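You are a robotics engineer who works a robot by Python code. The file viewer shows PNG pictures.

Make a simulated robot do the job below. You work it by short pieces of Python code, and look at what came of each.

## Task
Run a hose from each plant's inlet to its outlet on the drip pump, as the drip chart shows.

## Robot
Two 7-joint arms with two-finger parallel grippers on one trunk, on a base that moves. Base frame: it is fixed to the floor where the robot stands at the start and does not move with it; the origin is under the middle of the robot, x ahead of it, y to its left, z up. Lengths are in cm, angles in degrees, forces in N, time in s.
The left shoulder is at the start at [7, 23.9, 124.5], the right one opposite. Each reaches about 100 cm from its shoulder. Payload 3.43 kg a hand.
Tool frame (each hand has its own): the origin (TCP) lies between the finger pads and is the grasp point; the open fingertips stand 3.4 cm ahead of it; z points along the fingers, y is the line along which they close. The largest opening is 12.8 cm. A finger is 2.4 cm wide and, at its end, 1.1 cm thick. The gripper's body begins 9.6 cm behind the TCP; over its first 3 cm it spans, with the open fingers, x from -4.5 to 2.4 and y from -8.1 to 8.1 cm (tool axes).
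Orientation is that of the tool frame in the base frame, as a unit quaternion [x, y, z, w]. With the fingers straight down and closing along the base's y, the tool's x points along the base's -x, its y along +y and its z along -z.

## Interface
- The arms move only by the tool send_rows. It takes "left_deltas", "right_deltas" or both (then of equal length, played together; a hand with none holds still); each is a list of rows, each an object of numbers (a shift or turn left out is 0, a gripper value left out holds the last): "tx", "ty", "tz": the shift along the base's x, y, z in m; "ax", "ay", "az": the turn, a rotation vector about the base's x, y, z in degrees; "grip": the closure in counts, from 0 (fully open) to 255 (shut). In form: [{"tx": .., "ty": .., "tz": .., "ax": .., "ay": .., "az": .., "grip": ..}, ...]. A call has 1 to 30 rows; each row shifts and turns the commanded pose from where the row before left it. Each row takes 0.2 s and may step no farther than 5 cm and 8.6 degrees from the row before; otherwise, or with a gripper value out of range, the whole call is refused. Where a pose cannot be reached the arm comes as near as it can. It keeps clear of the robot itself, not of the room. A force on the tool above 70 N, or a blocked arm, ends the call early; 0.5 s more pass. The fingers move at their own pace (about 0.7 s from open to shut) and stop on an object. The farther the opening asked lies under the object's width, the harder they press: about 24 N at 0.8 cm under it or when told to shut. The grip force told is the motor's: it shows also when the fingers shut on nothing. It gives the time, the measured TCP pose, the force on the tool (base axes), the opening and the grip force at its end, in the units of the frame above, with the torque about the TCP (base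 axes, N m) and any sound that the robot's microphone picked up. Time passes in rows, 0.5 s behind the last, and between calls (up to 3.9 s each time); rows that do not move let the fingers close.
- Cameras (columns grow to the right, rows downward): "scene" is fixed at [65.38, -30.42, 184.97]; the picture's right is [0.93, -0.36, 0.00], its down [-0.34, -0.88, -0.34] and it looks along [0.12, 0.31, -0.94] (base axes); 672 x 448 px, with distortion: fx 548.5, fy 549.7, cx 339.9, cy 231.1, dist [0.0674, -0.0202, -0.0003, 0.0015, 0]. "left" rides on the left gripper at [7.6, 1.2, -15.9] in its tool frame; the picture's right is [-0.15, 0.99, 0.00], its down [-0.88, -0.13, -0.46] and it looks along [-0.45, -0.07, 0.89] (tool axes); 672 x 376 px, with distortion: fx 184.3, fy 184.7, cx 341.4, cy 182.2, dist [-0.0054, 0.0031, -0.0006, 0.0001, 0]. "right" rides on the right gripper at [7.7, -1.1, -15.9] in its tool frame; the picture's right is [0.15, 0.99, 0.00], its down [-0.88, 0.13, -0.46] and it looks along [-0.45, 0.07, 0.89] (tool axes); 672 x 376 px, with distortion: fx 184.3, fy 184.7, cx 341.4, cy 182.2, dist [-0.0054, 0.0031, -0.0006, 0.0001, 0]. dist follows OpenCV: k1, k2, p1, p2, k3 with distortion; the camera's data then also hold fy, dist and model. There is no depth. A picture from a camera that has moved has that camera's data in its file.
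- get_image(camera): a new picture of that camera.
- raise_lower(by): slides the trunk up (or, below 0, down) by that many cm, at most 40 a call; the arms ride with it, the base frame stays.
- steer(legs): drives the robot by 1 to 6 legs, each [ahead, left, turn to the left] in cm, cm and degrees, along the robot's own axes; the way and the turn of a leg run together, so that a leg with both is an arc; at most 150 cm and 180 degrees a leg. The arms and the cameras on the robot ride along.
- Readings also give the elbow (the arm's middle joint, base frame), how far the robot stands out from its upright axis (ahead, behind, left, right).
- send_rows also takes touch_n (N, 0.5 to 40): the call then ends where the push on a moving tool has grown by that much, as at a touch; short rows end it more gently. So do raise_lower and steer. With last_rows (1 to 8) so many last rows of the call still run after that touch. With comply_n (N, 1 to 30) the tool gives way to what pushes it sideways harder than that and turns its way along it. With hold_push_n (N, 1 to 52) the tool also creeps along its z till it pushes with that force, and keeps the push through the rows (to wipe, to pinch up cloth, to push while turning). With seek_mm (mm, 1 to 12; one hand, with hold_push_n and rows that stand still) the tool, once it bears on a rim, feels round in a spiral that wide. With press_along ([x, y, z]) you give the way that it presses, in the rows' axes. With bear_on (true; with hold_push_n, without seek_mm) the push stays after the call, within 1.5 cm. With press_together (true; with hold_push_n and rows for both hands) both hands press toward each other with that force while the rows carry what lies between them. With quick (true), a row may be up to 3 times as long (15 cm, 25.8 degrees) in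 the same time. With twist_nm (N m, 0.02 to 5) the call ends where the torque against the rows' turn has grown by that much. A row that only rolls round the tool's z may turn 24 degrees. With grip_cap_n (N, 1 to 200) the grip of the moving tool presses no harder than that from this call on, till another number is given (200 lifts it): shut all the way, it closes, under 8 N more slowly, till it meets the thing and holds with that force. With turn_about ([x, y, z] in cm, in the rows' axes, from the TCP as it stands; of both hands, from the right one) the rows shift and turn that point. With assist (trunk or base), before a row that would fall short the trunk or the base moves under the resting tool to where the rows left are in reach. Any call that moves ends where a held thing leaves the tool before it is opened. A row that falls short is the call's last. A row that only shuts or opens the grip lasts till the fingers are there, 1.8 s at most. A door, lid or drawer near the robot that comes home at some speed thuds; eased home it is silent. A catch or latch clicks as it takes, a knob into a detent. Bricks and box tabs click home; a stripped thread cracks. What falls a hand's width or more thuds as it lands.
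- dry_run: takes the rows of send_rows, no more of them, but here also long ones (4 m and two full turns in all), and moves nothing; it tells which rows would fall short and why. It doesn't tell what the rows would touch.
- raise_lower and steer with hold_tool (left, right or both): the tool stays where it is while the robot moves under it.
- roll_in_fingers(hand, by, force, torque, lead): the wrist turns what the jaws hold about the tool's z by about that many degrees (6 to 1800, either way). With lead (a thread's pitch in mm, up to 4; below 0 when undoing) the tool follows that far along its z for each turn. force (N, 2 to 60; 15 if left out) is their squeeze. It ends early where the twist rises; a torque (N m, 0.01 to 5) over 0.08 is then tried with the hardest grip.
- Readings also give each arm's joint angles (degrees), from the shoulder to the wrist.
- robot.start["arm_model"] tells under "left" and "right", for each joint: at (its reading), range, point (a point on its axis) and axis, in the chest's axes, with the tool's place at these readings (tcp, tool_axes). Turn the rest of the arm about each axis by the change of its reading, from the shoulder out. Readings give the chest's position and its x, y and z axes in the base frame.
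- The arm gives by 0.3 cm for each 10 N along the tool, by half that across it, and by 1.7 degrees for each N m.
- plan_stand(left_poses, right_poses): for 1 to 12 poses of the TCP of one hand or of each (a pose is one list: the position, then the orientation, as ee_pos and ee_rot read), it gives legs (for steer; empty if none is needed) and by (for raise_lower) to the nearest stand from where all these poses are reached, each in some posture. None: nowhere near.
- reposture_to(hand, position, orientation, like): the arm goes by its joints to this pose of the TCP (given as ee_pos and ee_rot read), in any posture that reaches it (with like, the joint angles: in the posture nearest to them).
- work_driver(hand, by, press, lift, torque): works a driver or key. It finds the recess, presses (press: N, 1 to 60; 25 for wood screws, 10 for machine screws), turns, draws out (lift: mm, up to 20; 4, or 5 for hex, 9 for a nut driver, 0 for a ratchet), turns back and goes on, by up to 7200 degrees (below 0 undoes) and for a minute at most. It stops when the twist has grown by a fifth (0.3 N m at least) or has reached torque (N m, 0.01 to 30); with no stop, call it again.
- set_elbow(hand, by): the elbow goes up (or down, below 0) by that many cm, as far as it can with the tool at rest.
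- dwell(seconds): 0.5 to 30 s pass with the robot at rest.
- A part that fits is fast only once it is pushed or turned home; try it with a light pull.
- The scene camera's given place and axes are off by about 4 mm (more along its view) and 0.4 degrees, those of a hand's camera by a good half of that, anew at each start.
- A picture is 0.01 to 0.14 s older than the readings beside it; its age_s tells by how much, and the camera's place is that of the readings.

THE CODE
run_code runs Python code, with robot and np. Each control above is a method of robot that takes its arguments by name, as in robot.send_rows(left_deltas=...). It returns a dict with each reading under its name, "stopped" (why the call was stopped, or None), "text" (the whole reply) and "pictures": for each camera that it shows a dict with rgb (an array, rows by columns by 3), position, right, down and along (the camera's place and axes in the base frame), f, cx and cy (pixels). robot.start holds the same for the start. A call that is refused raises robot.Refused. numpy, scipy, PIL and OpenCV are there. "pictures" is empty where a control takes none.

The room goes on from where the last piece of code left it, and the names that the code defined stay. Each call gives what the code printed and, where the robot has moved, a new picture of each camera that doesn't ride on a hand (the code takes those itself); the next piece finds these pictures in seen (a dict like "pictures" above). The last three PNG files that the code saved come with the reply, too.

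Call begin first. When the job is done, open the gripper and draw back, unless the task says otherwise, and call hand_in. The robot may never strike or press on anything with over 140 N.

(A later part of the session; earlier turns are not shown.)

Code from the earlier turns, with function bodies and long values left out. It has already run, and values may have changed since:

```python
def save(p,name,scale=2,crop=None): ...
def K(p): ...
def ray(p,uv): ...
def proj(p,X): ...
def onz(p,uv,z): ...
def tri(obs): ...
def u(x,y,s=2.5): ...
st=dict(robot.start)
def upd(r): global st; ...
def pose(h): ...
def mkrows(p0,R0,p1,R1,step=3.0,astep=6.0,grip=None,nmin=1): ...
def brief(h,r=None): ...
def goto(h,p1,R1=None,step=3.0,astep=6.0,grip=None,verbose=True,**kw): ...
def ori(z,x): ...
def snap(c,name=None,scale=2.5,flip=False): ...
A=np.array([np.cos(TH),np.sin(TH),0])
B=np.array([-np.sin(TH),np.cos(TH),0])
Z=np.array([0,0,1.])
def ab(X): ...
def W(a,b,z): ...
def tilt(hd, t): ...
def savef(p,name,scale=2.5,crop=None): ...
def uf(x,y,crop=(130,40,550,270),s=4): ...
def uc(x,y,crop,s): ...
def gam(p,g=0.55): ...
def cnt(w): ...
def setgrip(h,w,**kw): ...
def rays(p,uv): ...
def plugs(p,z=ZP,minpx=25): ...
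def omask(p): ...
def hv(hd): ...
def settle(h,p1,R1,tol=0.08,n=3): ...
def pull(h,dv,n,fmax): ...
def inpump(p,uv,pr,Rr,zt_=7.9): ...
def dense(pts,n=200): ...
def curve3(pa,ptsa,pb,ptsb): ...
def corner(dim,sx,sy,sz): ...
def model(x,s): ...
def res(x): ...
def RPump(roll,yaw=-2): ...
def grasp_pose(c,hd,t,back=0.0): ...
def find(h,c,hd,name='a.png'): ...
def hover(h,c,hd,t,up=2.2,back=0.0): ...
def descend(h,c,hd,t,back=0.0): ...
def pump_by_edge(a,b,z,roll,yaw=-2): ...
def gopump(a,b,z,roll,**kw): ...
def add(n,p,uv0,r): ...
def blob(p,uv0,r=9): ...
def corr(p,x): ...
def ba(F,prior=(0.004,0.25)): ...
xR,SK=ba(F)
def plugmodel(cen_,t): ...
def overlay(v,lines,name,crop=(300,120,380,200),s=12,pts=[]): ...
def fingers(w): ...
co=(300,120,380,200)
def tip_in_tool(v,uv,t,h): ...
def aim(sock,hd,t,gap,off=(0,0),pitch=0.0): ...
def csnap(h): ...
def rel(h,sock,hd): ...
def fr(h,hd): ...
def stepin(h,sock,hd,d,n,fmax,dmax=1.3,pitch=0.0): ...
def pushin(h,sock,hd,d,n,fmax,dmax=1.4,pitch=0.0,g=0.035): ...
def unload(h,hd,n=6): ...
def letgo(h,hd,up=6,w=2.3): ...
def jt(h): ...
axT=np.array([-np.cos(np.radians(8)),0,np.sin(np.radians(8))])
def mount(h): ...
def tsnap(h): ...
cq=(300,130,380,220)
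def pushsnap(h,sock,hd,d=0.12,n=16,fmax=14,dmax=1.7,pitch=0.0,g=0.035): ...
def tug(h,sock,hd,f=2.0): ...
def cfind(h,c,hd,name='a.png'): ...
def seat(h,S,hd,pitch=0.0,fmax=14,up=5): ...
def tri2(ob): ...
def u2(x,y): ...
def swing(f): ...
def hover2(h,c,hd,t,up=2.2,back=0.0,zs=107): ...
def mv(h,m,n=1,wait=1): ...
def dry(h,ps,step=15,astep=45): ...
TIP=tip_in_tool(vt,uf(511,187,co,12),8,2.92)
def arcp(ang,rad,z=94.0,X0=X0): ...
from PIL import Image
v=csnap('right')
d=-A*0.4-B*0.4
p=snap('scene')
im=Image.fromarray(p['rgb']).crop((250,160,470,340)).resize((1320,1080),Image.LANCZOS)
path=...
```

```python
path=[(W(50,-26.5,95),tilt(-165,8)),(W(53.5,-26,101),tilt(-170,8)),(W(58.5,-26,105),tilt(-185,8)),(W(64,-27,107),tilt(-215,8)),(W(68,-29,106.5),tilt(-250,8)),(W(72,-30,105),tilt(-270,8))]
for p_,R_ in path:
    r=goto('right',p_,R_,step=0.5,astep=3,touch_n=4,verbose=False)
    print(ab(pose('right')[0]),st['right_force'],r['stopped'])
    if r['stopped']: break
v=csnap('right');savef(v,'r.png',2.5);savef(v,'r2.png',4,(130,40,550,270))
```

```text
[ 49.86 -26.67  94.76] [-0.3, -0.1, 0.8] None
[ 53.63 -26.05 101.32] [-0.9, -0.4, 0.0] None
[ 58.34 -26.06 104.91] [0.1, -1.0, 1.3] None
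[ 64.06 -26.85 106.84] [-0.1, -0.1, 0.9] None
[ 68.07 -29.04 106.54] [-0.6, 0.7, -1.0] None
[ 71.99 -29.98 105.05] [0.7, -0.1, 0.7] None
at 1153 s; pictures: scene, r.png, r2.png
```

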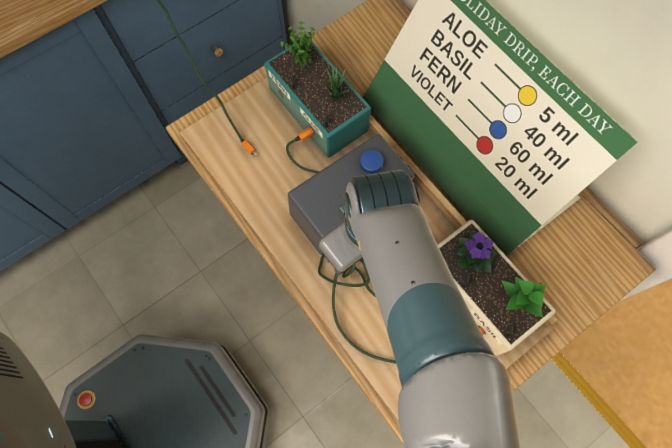

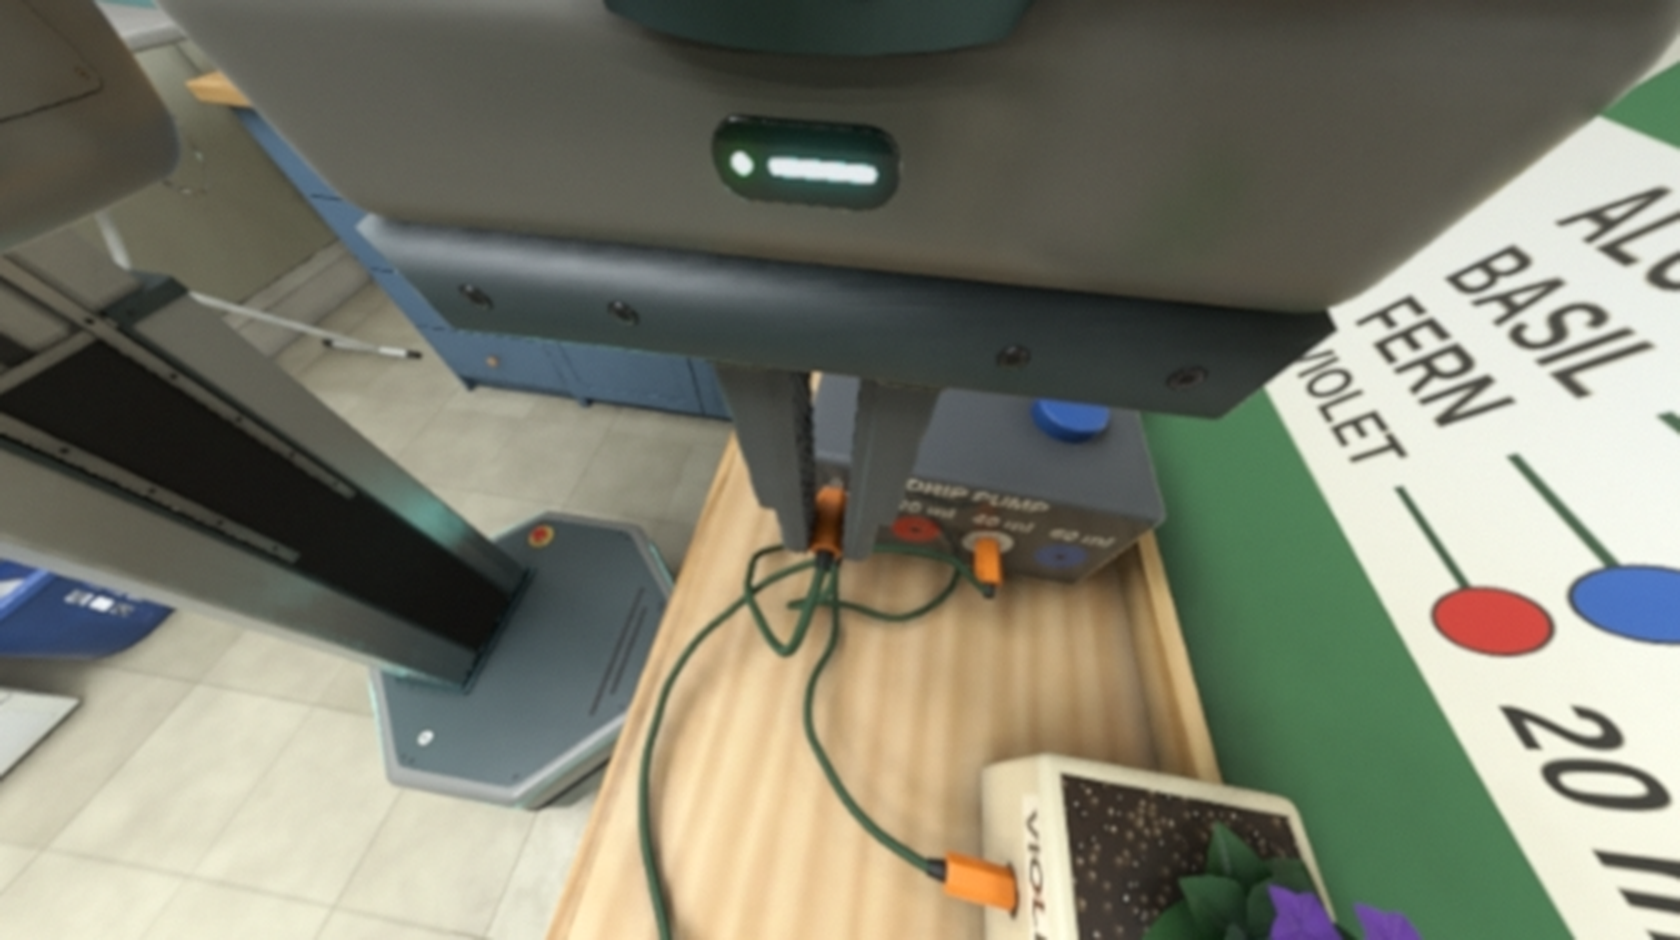

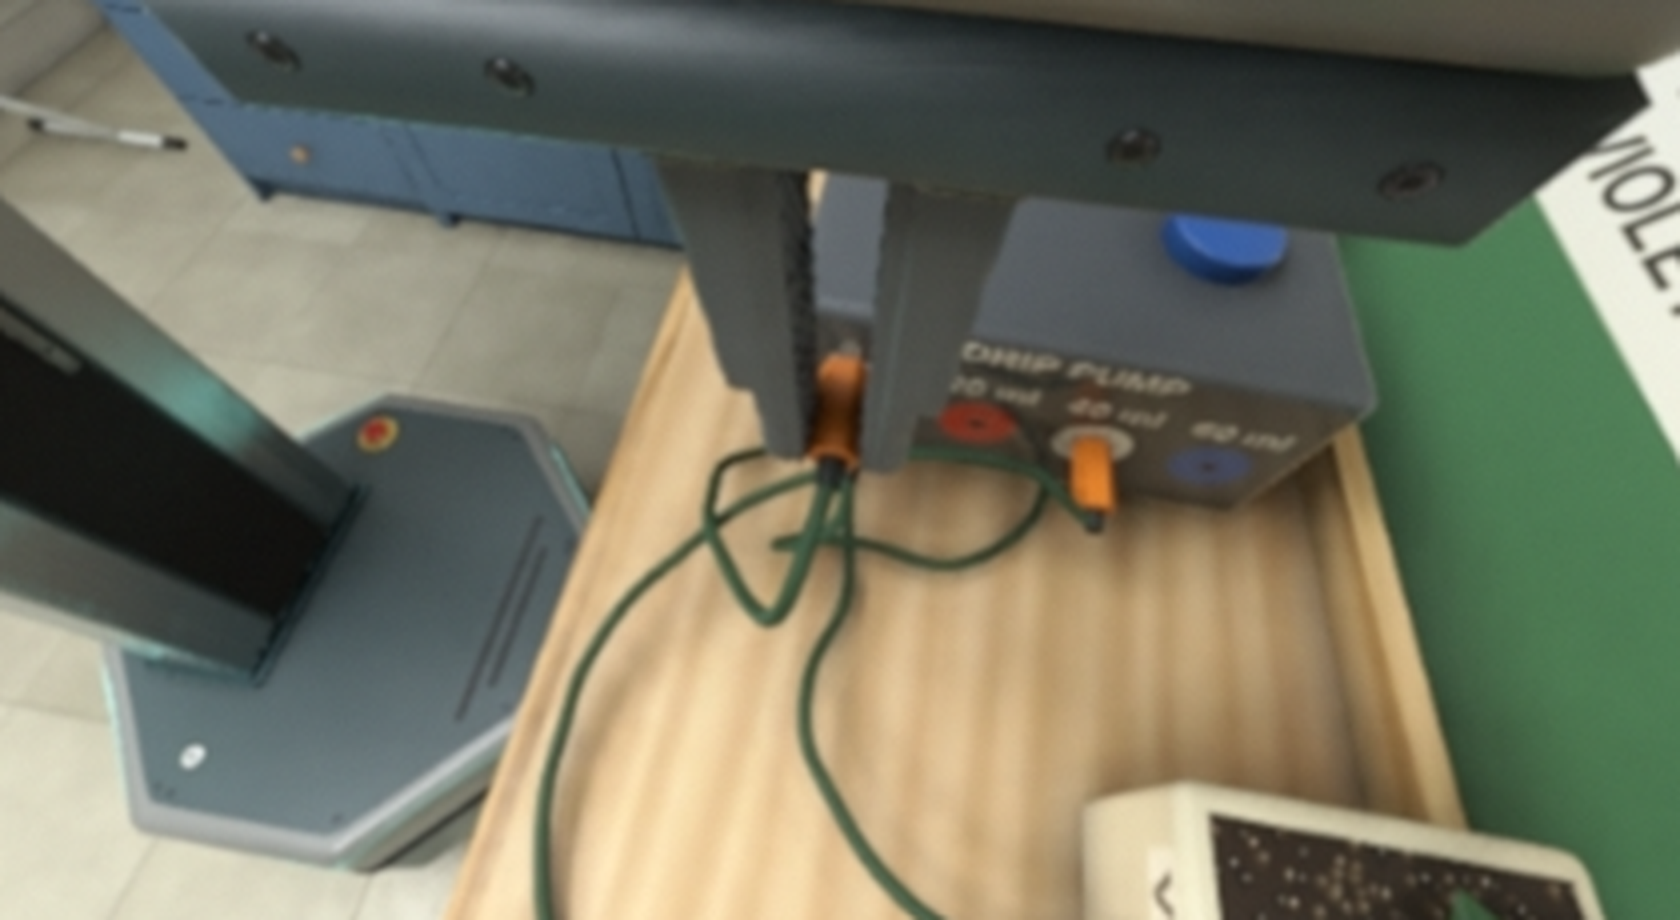

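```python
v1=v
crp=(350,130,470,200)
overlay(v1,[],'r1.png',(220,120,340,190),12,pts=[SK['red'],SK['white'],SK['blue']])
r=goto('right',W(73,-29.5,101.0),tilt(-270,8),step=0.5,touch_n=3)
v2=csnap('right')
print(proj(v2,SK['red']),proj(v2,SK['blue']),proj(v1,SK['red']))
overlay(v2,[],'r2.png',(210,100,340,180),12,pts=[SK['red'],SK['white'],SK['blue']])
```

```text
right pos [ 78.42  -6.93 101.  ] F [0.4, -0.1, 0.1] w 1.37 gf 23.8 J [116.3, 22.5, -129.2, 101.4, -64.0, 52.2, 151.6] stopped None
   err [-0.02 -0.06  0.  ] 0.38
[306.65 174.95] [240.75 164.13] [304.92 163.63]
at 1156 s; pictures: scene, r1.png, r2.png
```

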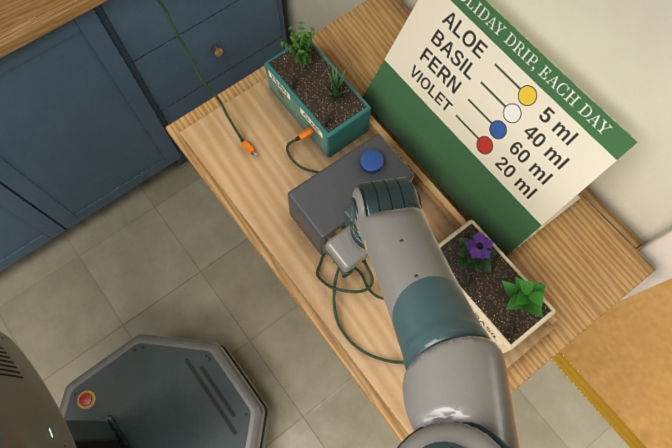

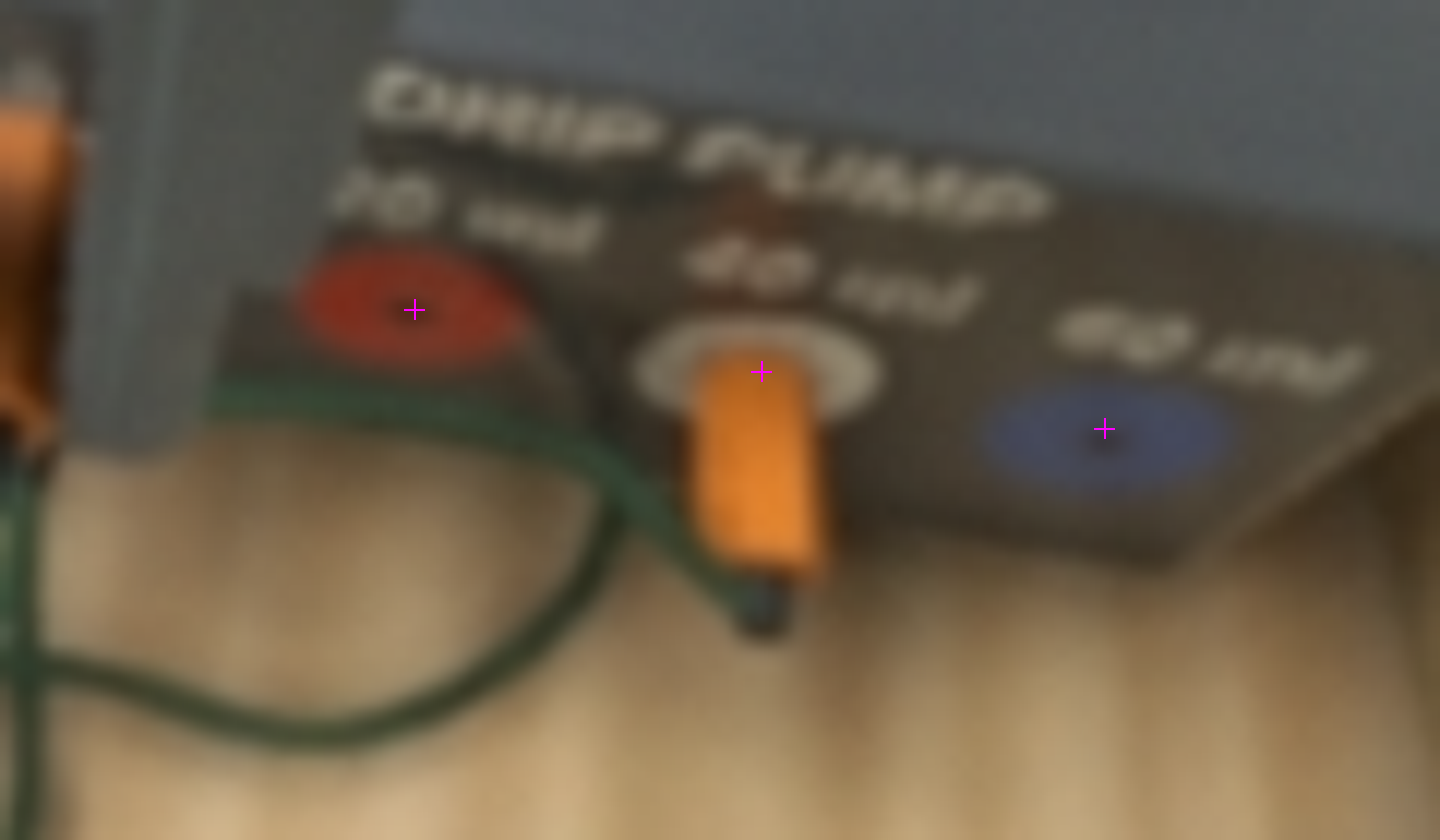

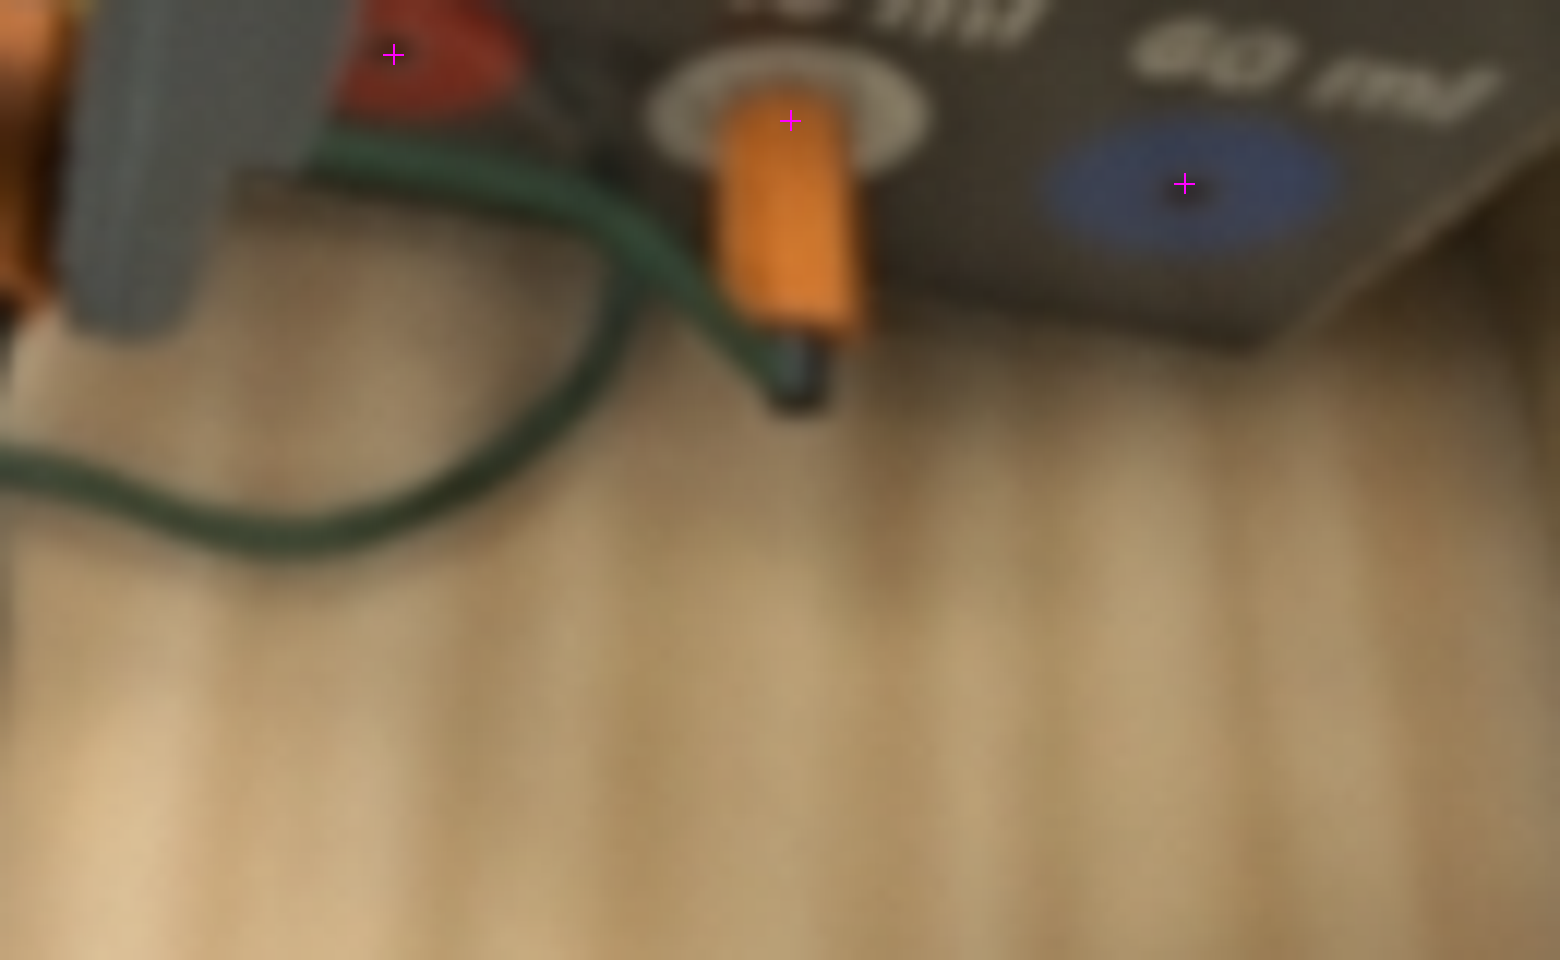

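```python
S=SK['red']+0.08*Z;hd=-270
p_,R_=aim(S,hd,8,0.7)
print(ab(p_))
r=goto('right',p_+4.0*Z,R_,step=0.5,touch_n=3);settle('right',p_+4.0*Z,R_)
vt=tsnap('right');overlay(vt,[[TIP-4*axT,TIP+4*axT]],'r1.png',co,12,pts=[TIP])
v=csnap('right');overlay(v,[],'r2.png',(270,110,400,220),10,pts=[SK['red']])
```

```text
[ 77.1  -28.09  96.83]
right pos [ 81.9   -4.45 100.69] F [-0.4, -0.3, 0.7] w 1.37 gf 23.8 J [113.2, 19.6, -127.3, 92.5, -61.9, 54.9, 146.9] stopped None
   err [-0.04 -0.13 -0.14] 0.29
settled [ 77.2  -28.22 100.73] err [ 0.14 -0.09 -0.1 ] 0.64
at 1160 s; pictures: scene, r1.png, r2.png
```

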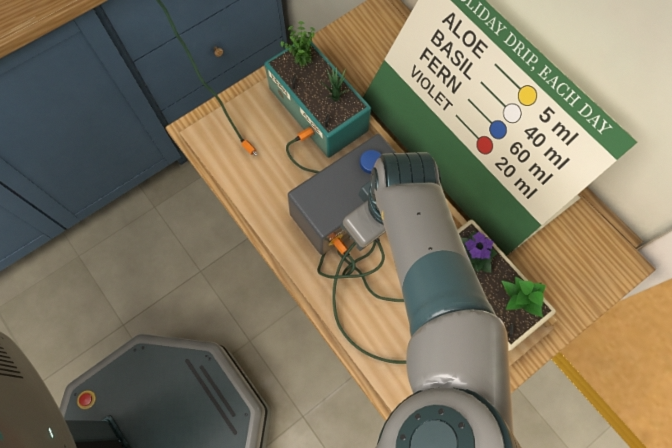

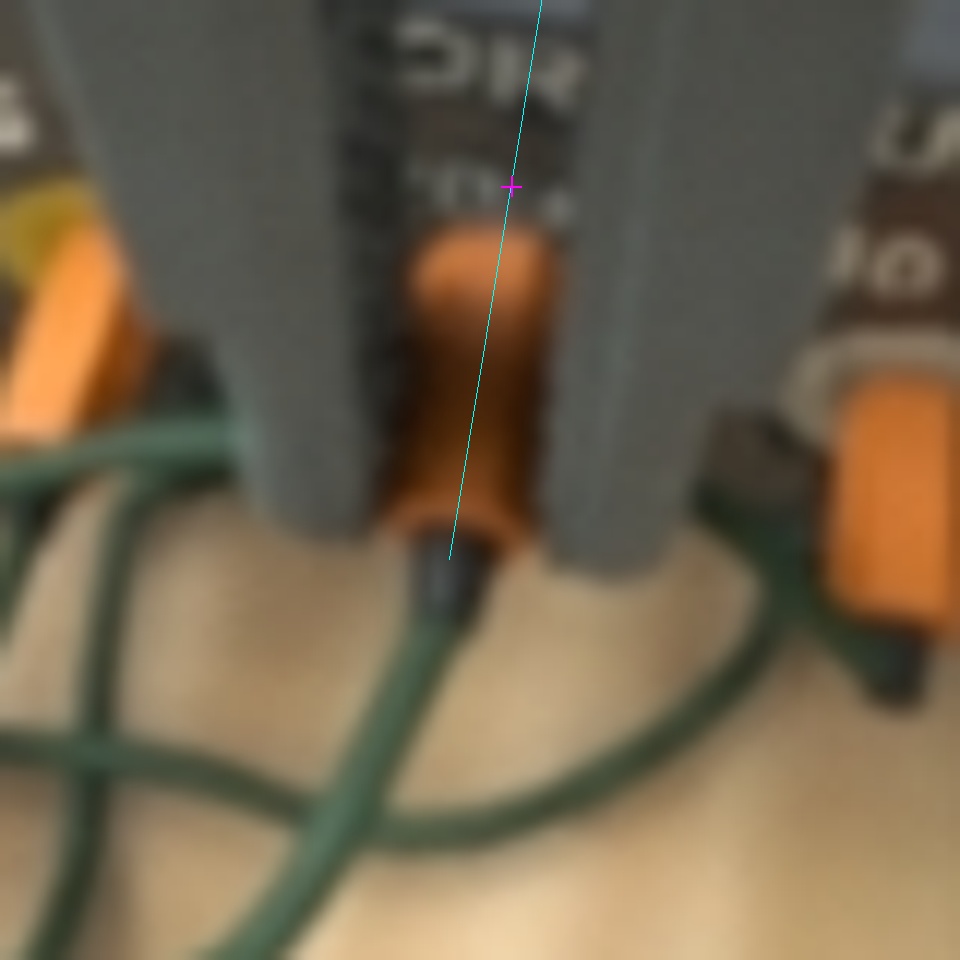

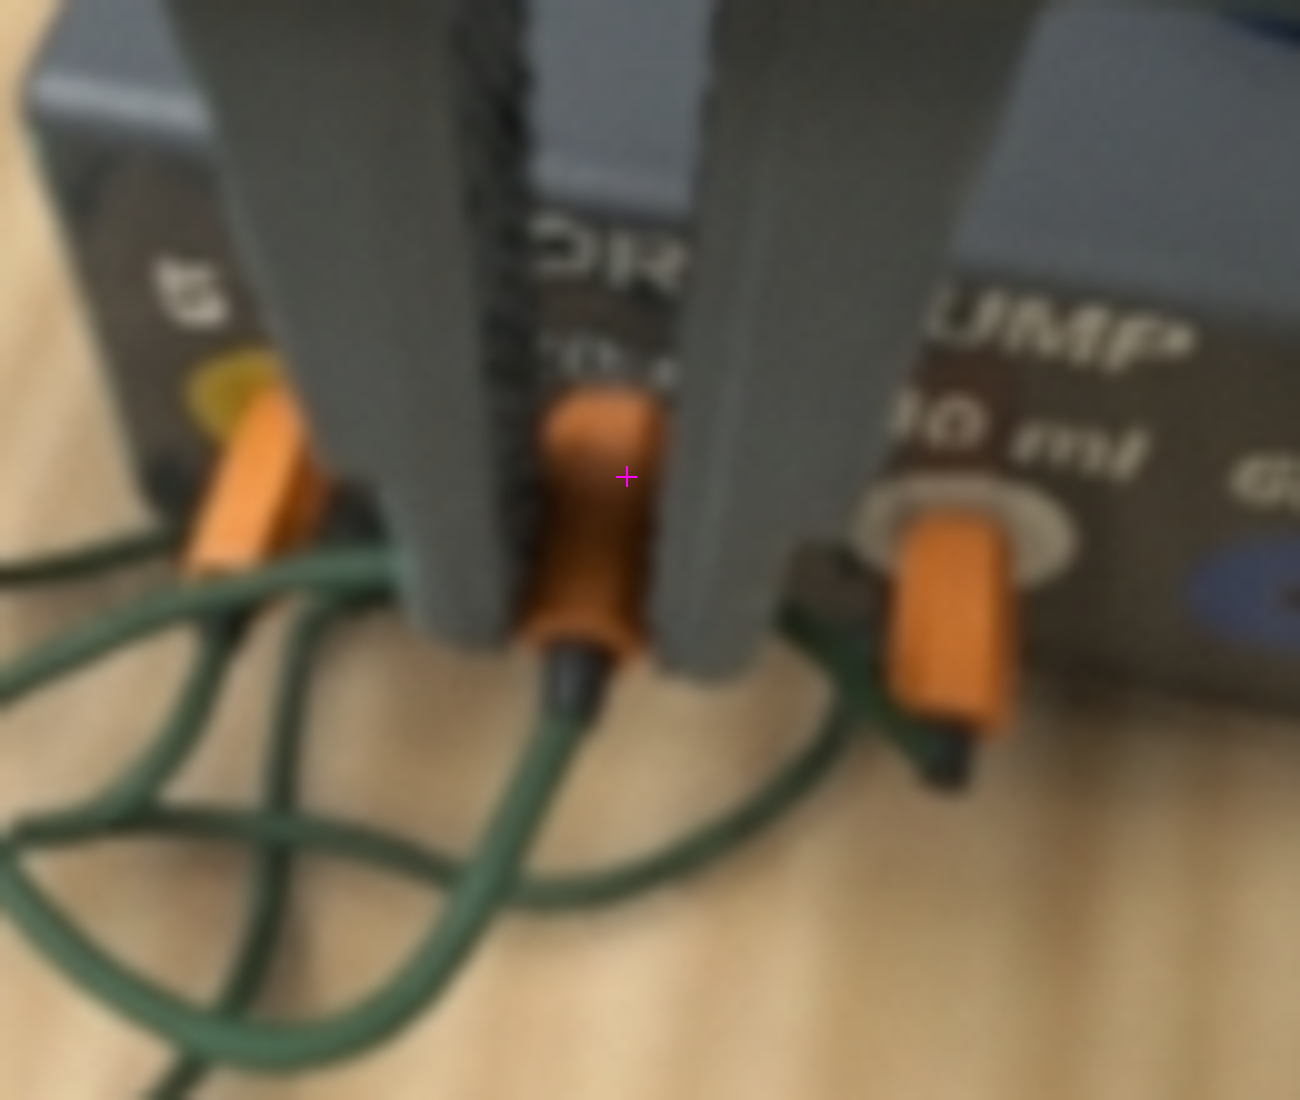

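```python
p_,R_=aim(S,hd,8,0.35)
settle('right',p_+3.0*Z,R_)
for dz in [2,1,0.5,0]:
    r=goto('right',p_+dz*Z,R_,step=0.25,touch_n=3,verbose=False)
    print(dz,rel('right',S,hd),fr('right',hd),r['stopped'])
    if r['stopped']: break
settle('right',p_,R_)
vt=tsnap('right');overlay(vt,[[TIP-4*axT,TIP+4*axT]],'r1.png',(300,130,380,220),12,pts=[TIP])
v=csnap('right');overlay(v,[],'r2.png',(270,110,400,220),10,pts=[SK['red']])
```

```text
settled [ 77.13 -27.69  99.79] err [ 0.02  0.06 -0.04] 0.36
2 [-0.39  0.09  2.26] [ 0.53  0.36 -0.2 ] None
1 [-0.2  -0.04  0.94] [ 0.18  0.26 -0.1 ] None
0.5 [-0.31  0.05  0.43] [-0.73  0.01  1.1 ] None
0 [-0.37  0.12  0.19] [-0.56  0.9   1.3 ] None
settled [ 76.86 -27.67  96.95] err [-0.25 -0.    0.12] 0.57
at 1168 s; pictures: scene, r1.png, r2.png
```

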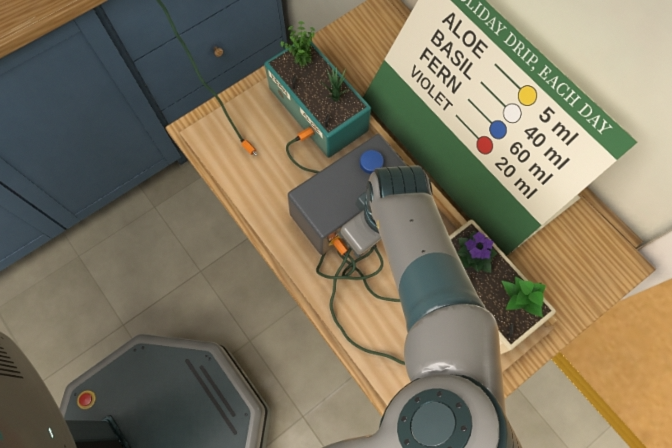

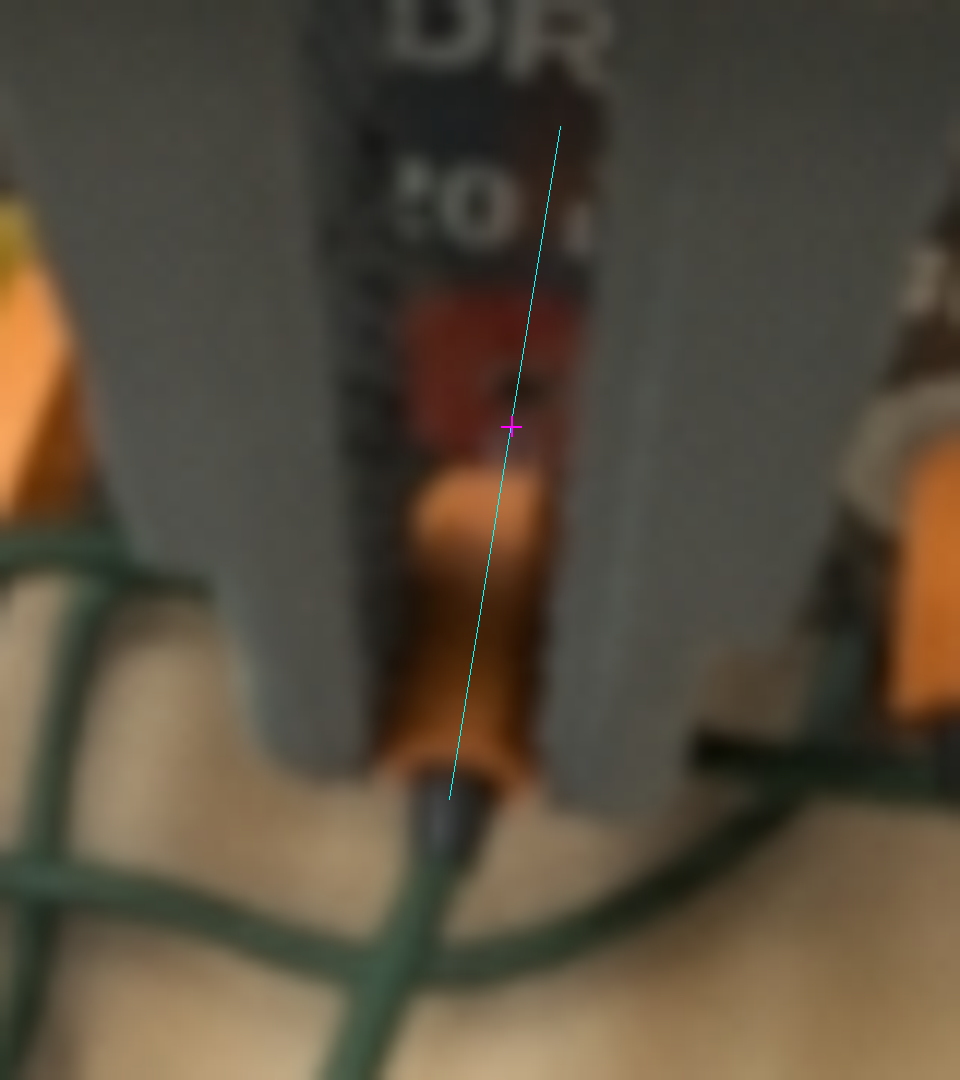

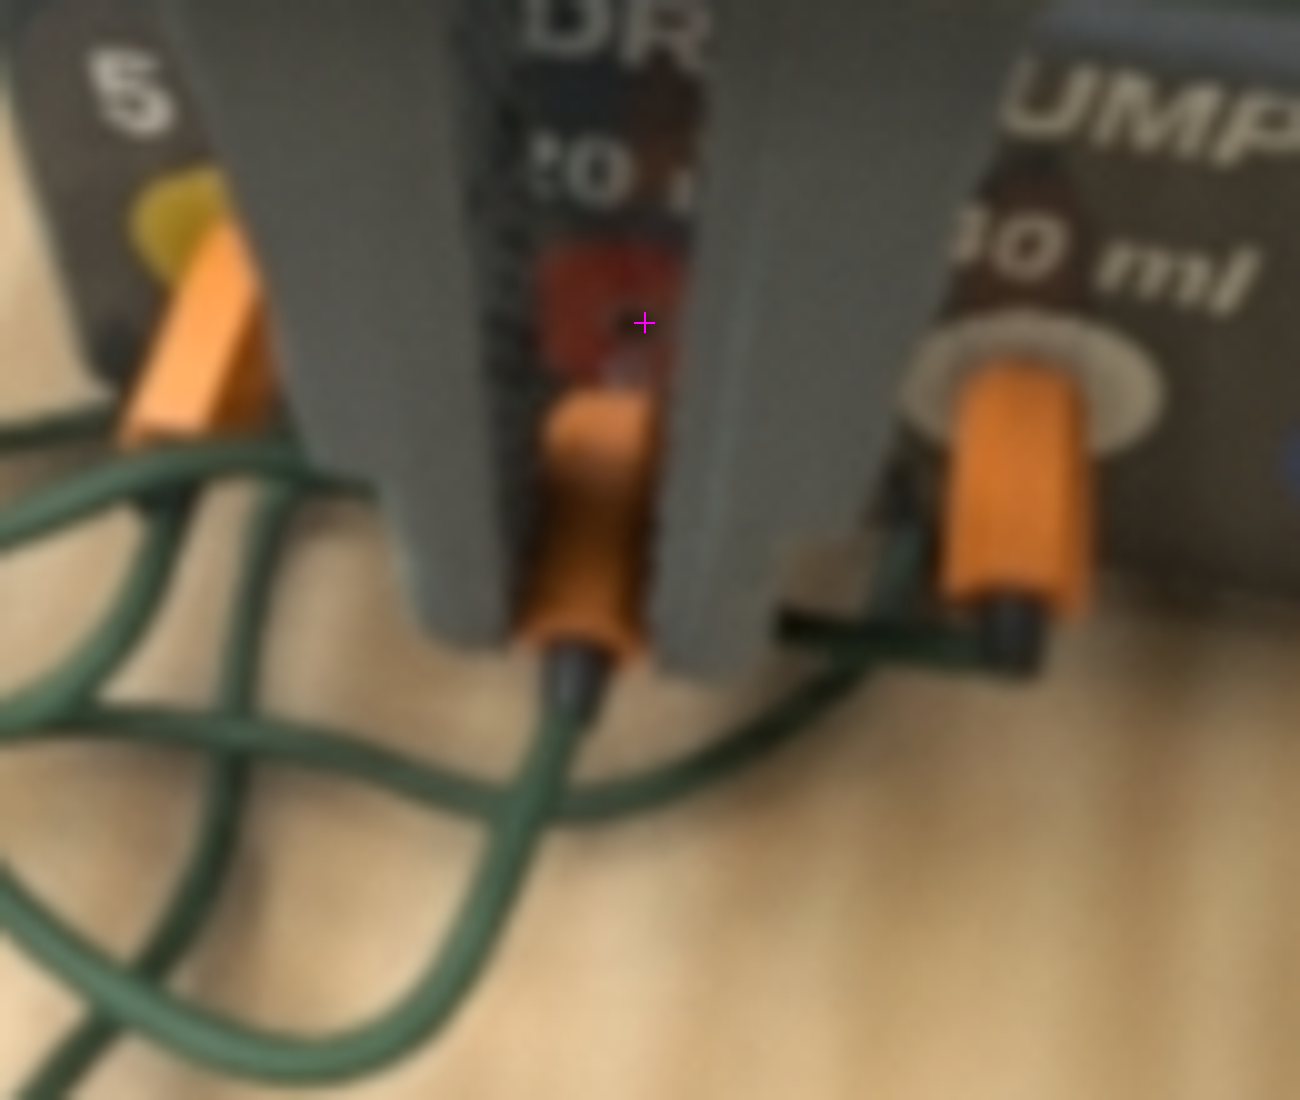

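```python
print(rel('right',S,hd))
mv('right',-0.08*Z)
stepin('right',S,hd,0.15,7,3)
vt=tsnap('right');overlay(vt,[],'r1.png',cq,12)
```

```text
[-0.25  0.25  0.15]
depth,left,up [-0.42  0.03 -0.17] F [-0.34 -0.42  1.8 ] [] 
depth,left,up [-0.05  0.12 -0.17] F [-0.8  -0.91  1.1 ] [] 
depth,left,up [ 0.15  0.27 -0.22] F [-0.84 -0.37  1.2 ] [] 
depth,left,up [ 0.15  0.06 -0.1 ] F [-0.93 -0.66  0.4 ] [] 
depth,left,up [ 0.41  0.01 -0.33] F [-1.17 -1.42  0.9 ] [] 
depth,left,up [ 0.38  0.13 -0.04] F [-3.25 -0.37 -0.1 ] []
at 1173 s; pictures: scene, r1.png
```

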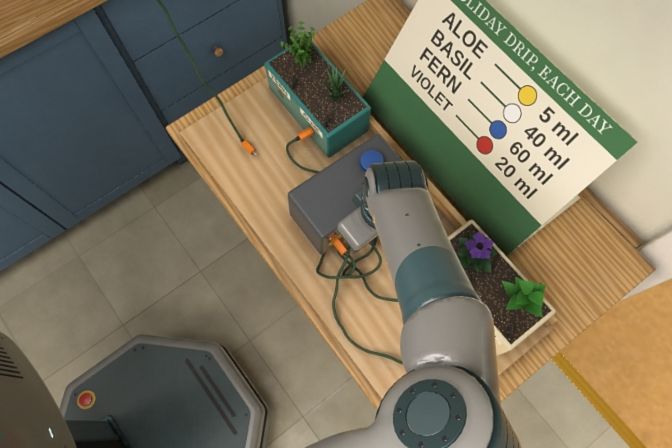

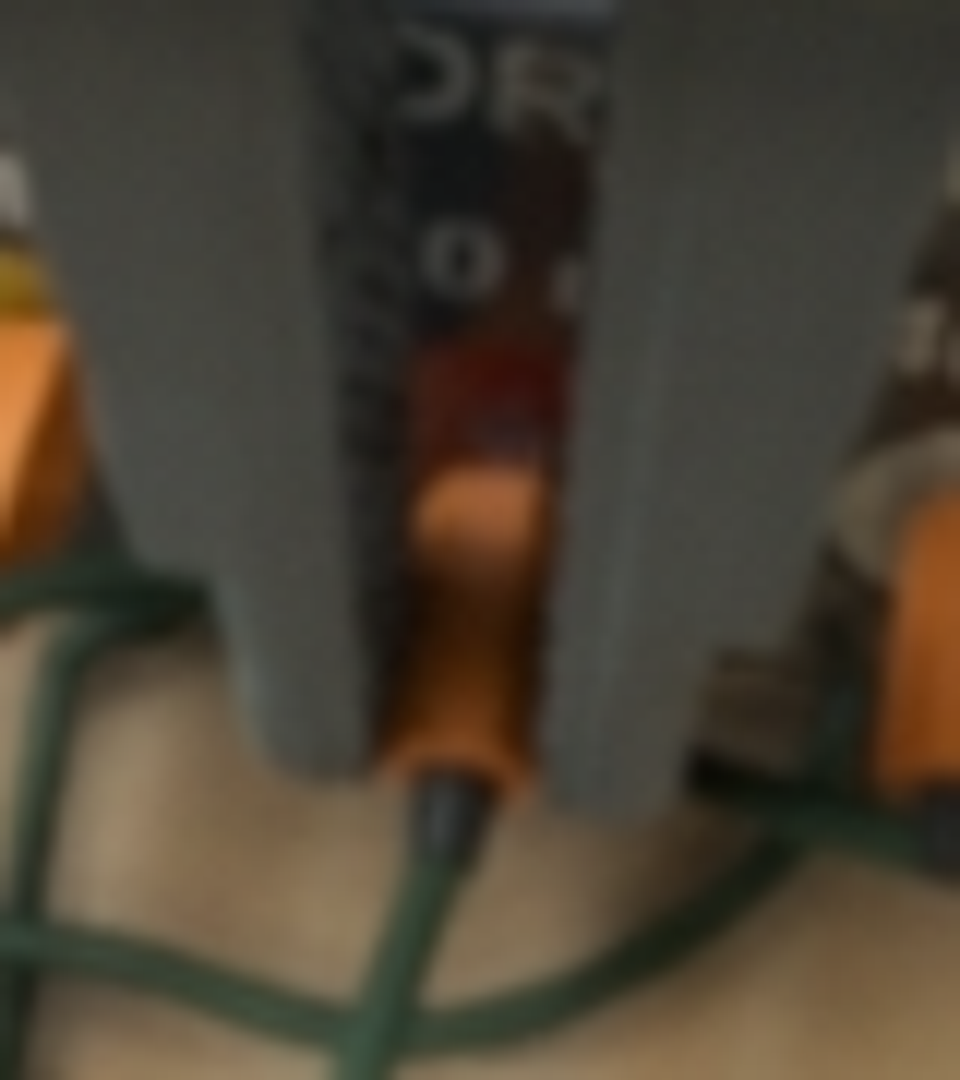

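```python
ok=seat('right',S,hd,fmax=13,up=6)
print(ok)
```

```text
depth,left,up [ 0.5   0.06 -0.23] F [-4.01 -1.49  2.2 ] [] 
depth,left,up [ 0.54 -0.02 -0.24] F [-4.38  0.4   0.2 ] [] 
depth,left,up [ 0.59 -0.02 -0.24] F [-6.45  1.14  1.1 ] [] 
depth,left,up [ 0.67  0.06 -0.11] F [-7.2  -0.62  0.2 ] [] 
depth,left,up [ 0.67  0.14 -0.17] F [-8.26  0.01  2.1 ] [] 
depth,left,up [ 0.69  0.14 -0.17] F [-8.34 -0.27  0.6 ] [] 
depth,left,up [ 0.87  0.08 -0.12] F [-10.72  -0.17   1.4 ] [] 
depth,left,up [ 1.02  0.05 -0.04] F [-7.93  0.75 -0.3 ] [] 
depth,left,up [ 1.04  0.06 -0.04] F [-8.55  0.42 -0.8 ] [] 
depth,left,up [ 1.15  0.2  -0.12] F [-8.87  0.41 -1.2 ] ['heard: snap'] 
depth,left,up [ 1.17  0.21 -0.12] F [-8.73  0.16  1.6 ] [] 
tug [ 1.17  0.21 -0.12] -9.23 []
tug [ 1.16  0.2  -0.11] -8.11 []
tug [ 1.15  0.2  -0.12] -6.8 []
tug [ 1.15  0.21 -0.12] -5.08 []
tug [ 1.15  0.2  -0.11] -2.94 []
tug [ 1.15  0.2  -0.12] -2.48 []
tug [ 1.14  0.21 -0.1 ] -1.1 []
tug [ 1.13  0.2  -0.11] 0.91 []
tug [ 1.16  0.09 -0.11] 4.04 []
mean F [ 4.98 -3.53 -3.4 ]
mean F [ 2.47 -1.12 -0.55]
mean F [ 2.78 -0.86 -0.16]
mean F [ 0.84  0.89 -0.01]
right pos [81.35 -2.62 96.72] F [1.8, 0.0, 0.1] w 2.2 gf 0.1 J [109.3, 16.9, -128.0, 90.7, -63.9, 52.0, 148.2] stopped None
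right pos [ 81.49  -3.11 102.58] F [-0.5, 0.7, -1.6] w 2.26 gf 0.1 J [114.4, 18.5, -126.5, 91.5, -59.8, 56.2, 146.2] stopped None
   err [-0.11  0.34 -0.08] 0.0
True
at 1199 s; pictures: scene, r0.png, r.png
```

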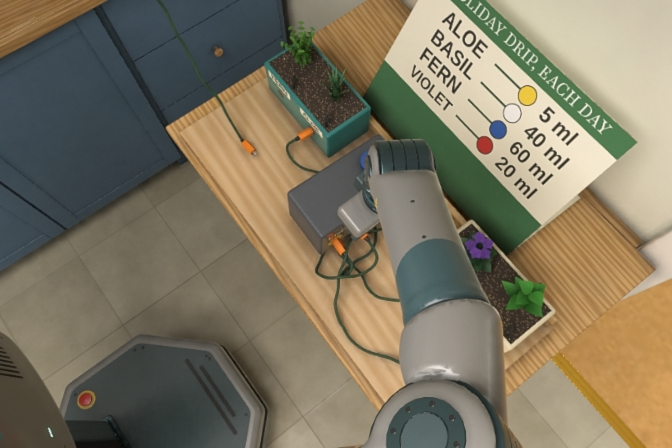

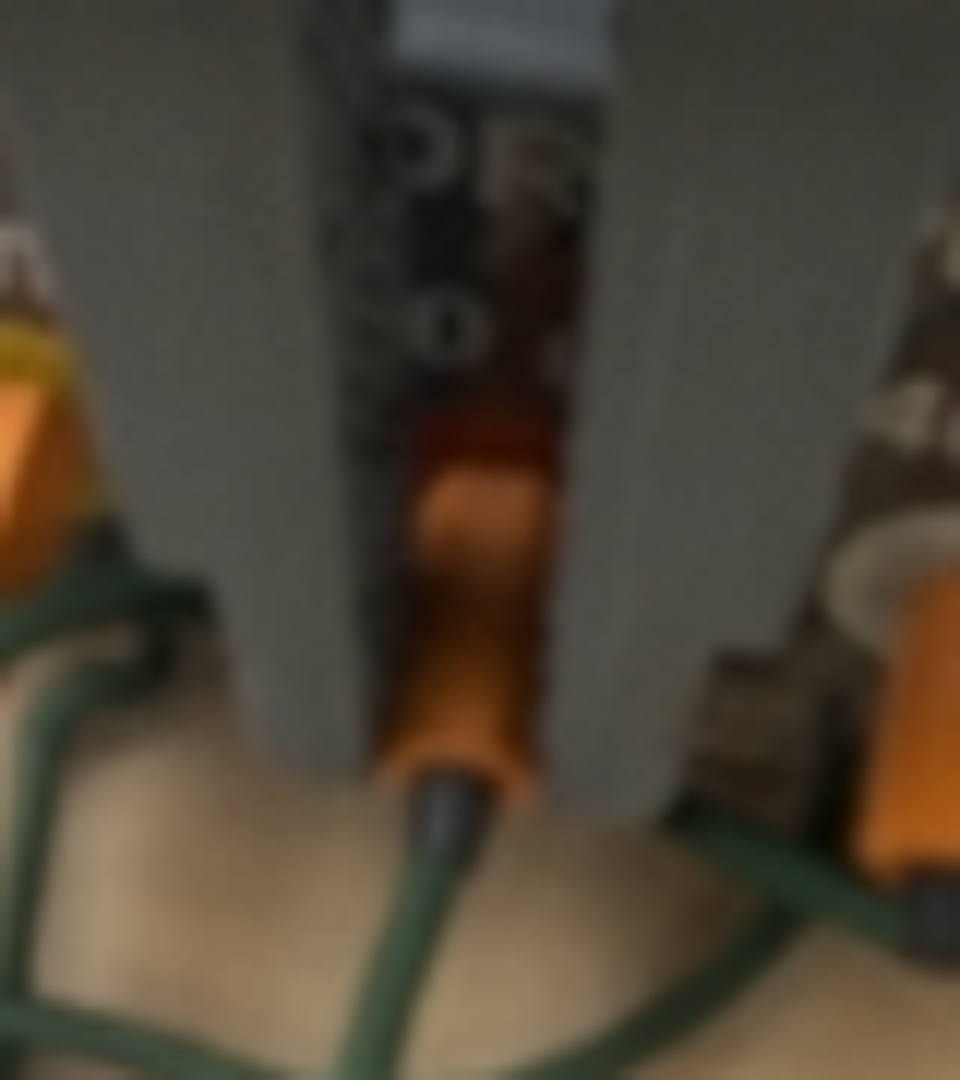

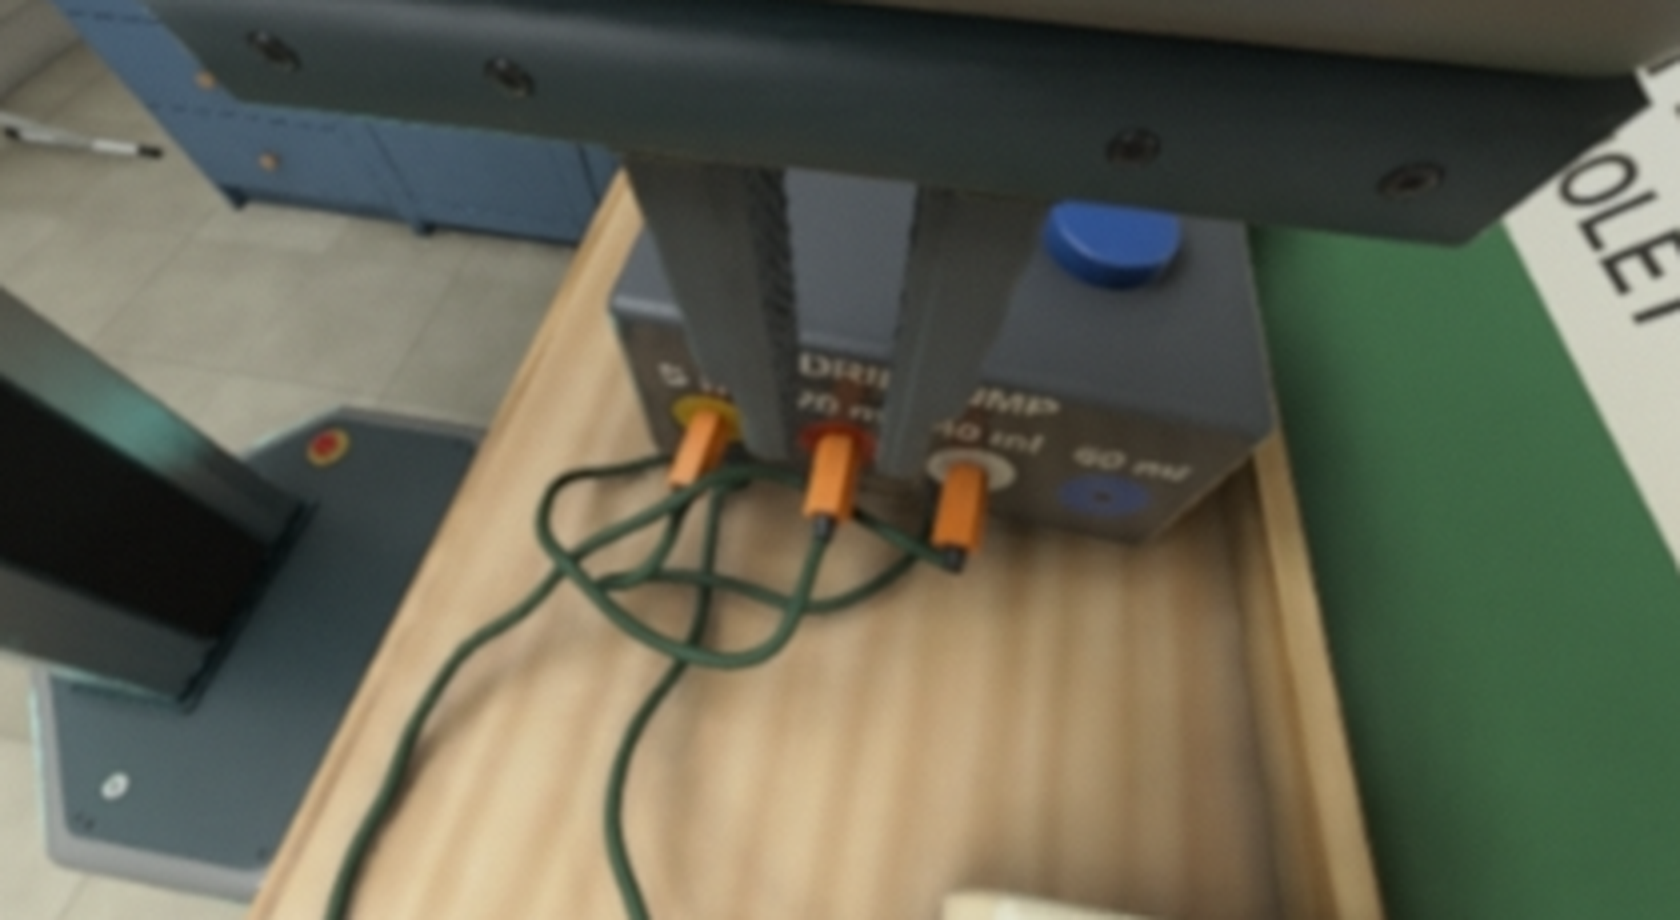

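```python
v=csnap('right');overlay(v,[],'r2.png',(240,110,380,190),10,pts=[SK['red'],SK['white'],SK['blue']])
p,Rr=pose('right')
goto('right',np.array([p[0],p[1],109]),Rr,step=1.5)
c=(71.75,2.3)
pg,Rg=grasp_pose(c,-86,8,0.35)
path=[(W(70,-24,109),tilt(-230,8)),(W(66,-16,109),tilt(-170,8)),(W(68,-8,109),tilt(-110,8)),(W(71.75,-2,107),tilt(-86,8)),(pg+5*Z,Rg),(pg,Rg)]
dry('right',path)
vl=csnap('left')
for uv in [(1020/2.5,413/2.5),(727/2.5,428/2.5),(1290/2.5,403/2.5)]:
    print(ab(onz(vl,uv,0)))
for uv in [(572/2.5,524/2.5),(1400/2.5,488/2.5)]:
    print(ab(onz(vl,uv,90)))
```

```text
right pos [ 81.71  -3.15 108.87] F [-0.3, 0.0, 0.2] w 2.26 gf 0.0 J [118.8, 19.4, -123.6, 90.2, -55.9, 62.2, 144.6] stopped None
   err [ 0.22 -0.04 -0.13] 0.09
8 every row is in reach
[19.9  60.51  0.  ]
[116.91  60.31   0.  ]
[-66.01  61.98   0.  ]
[112.43  52.4   90.  ]
[-1.24 52.7  90.  ]
at 1200 s; pictures: scene, r2.png
```

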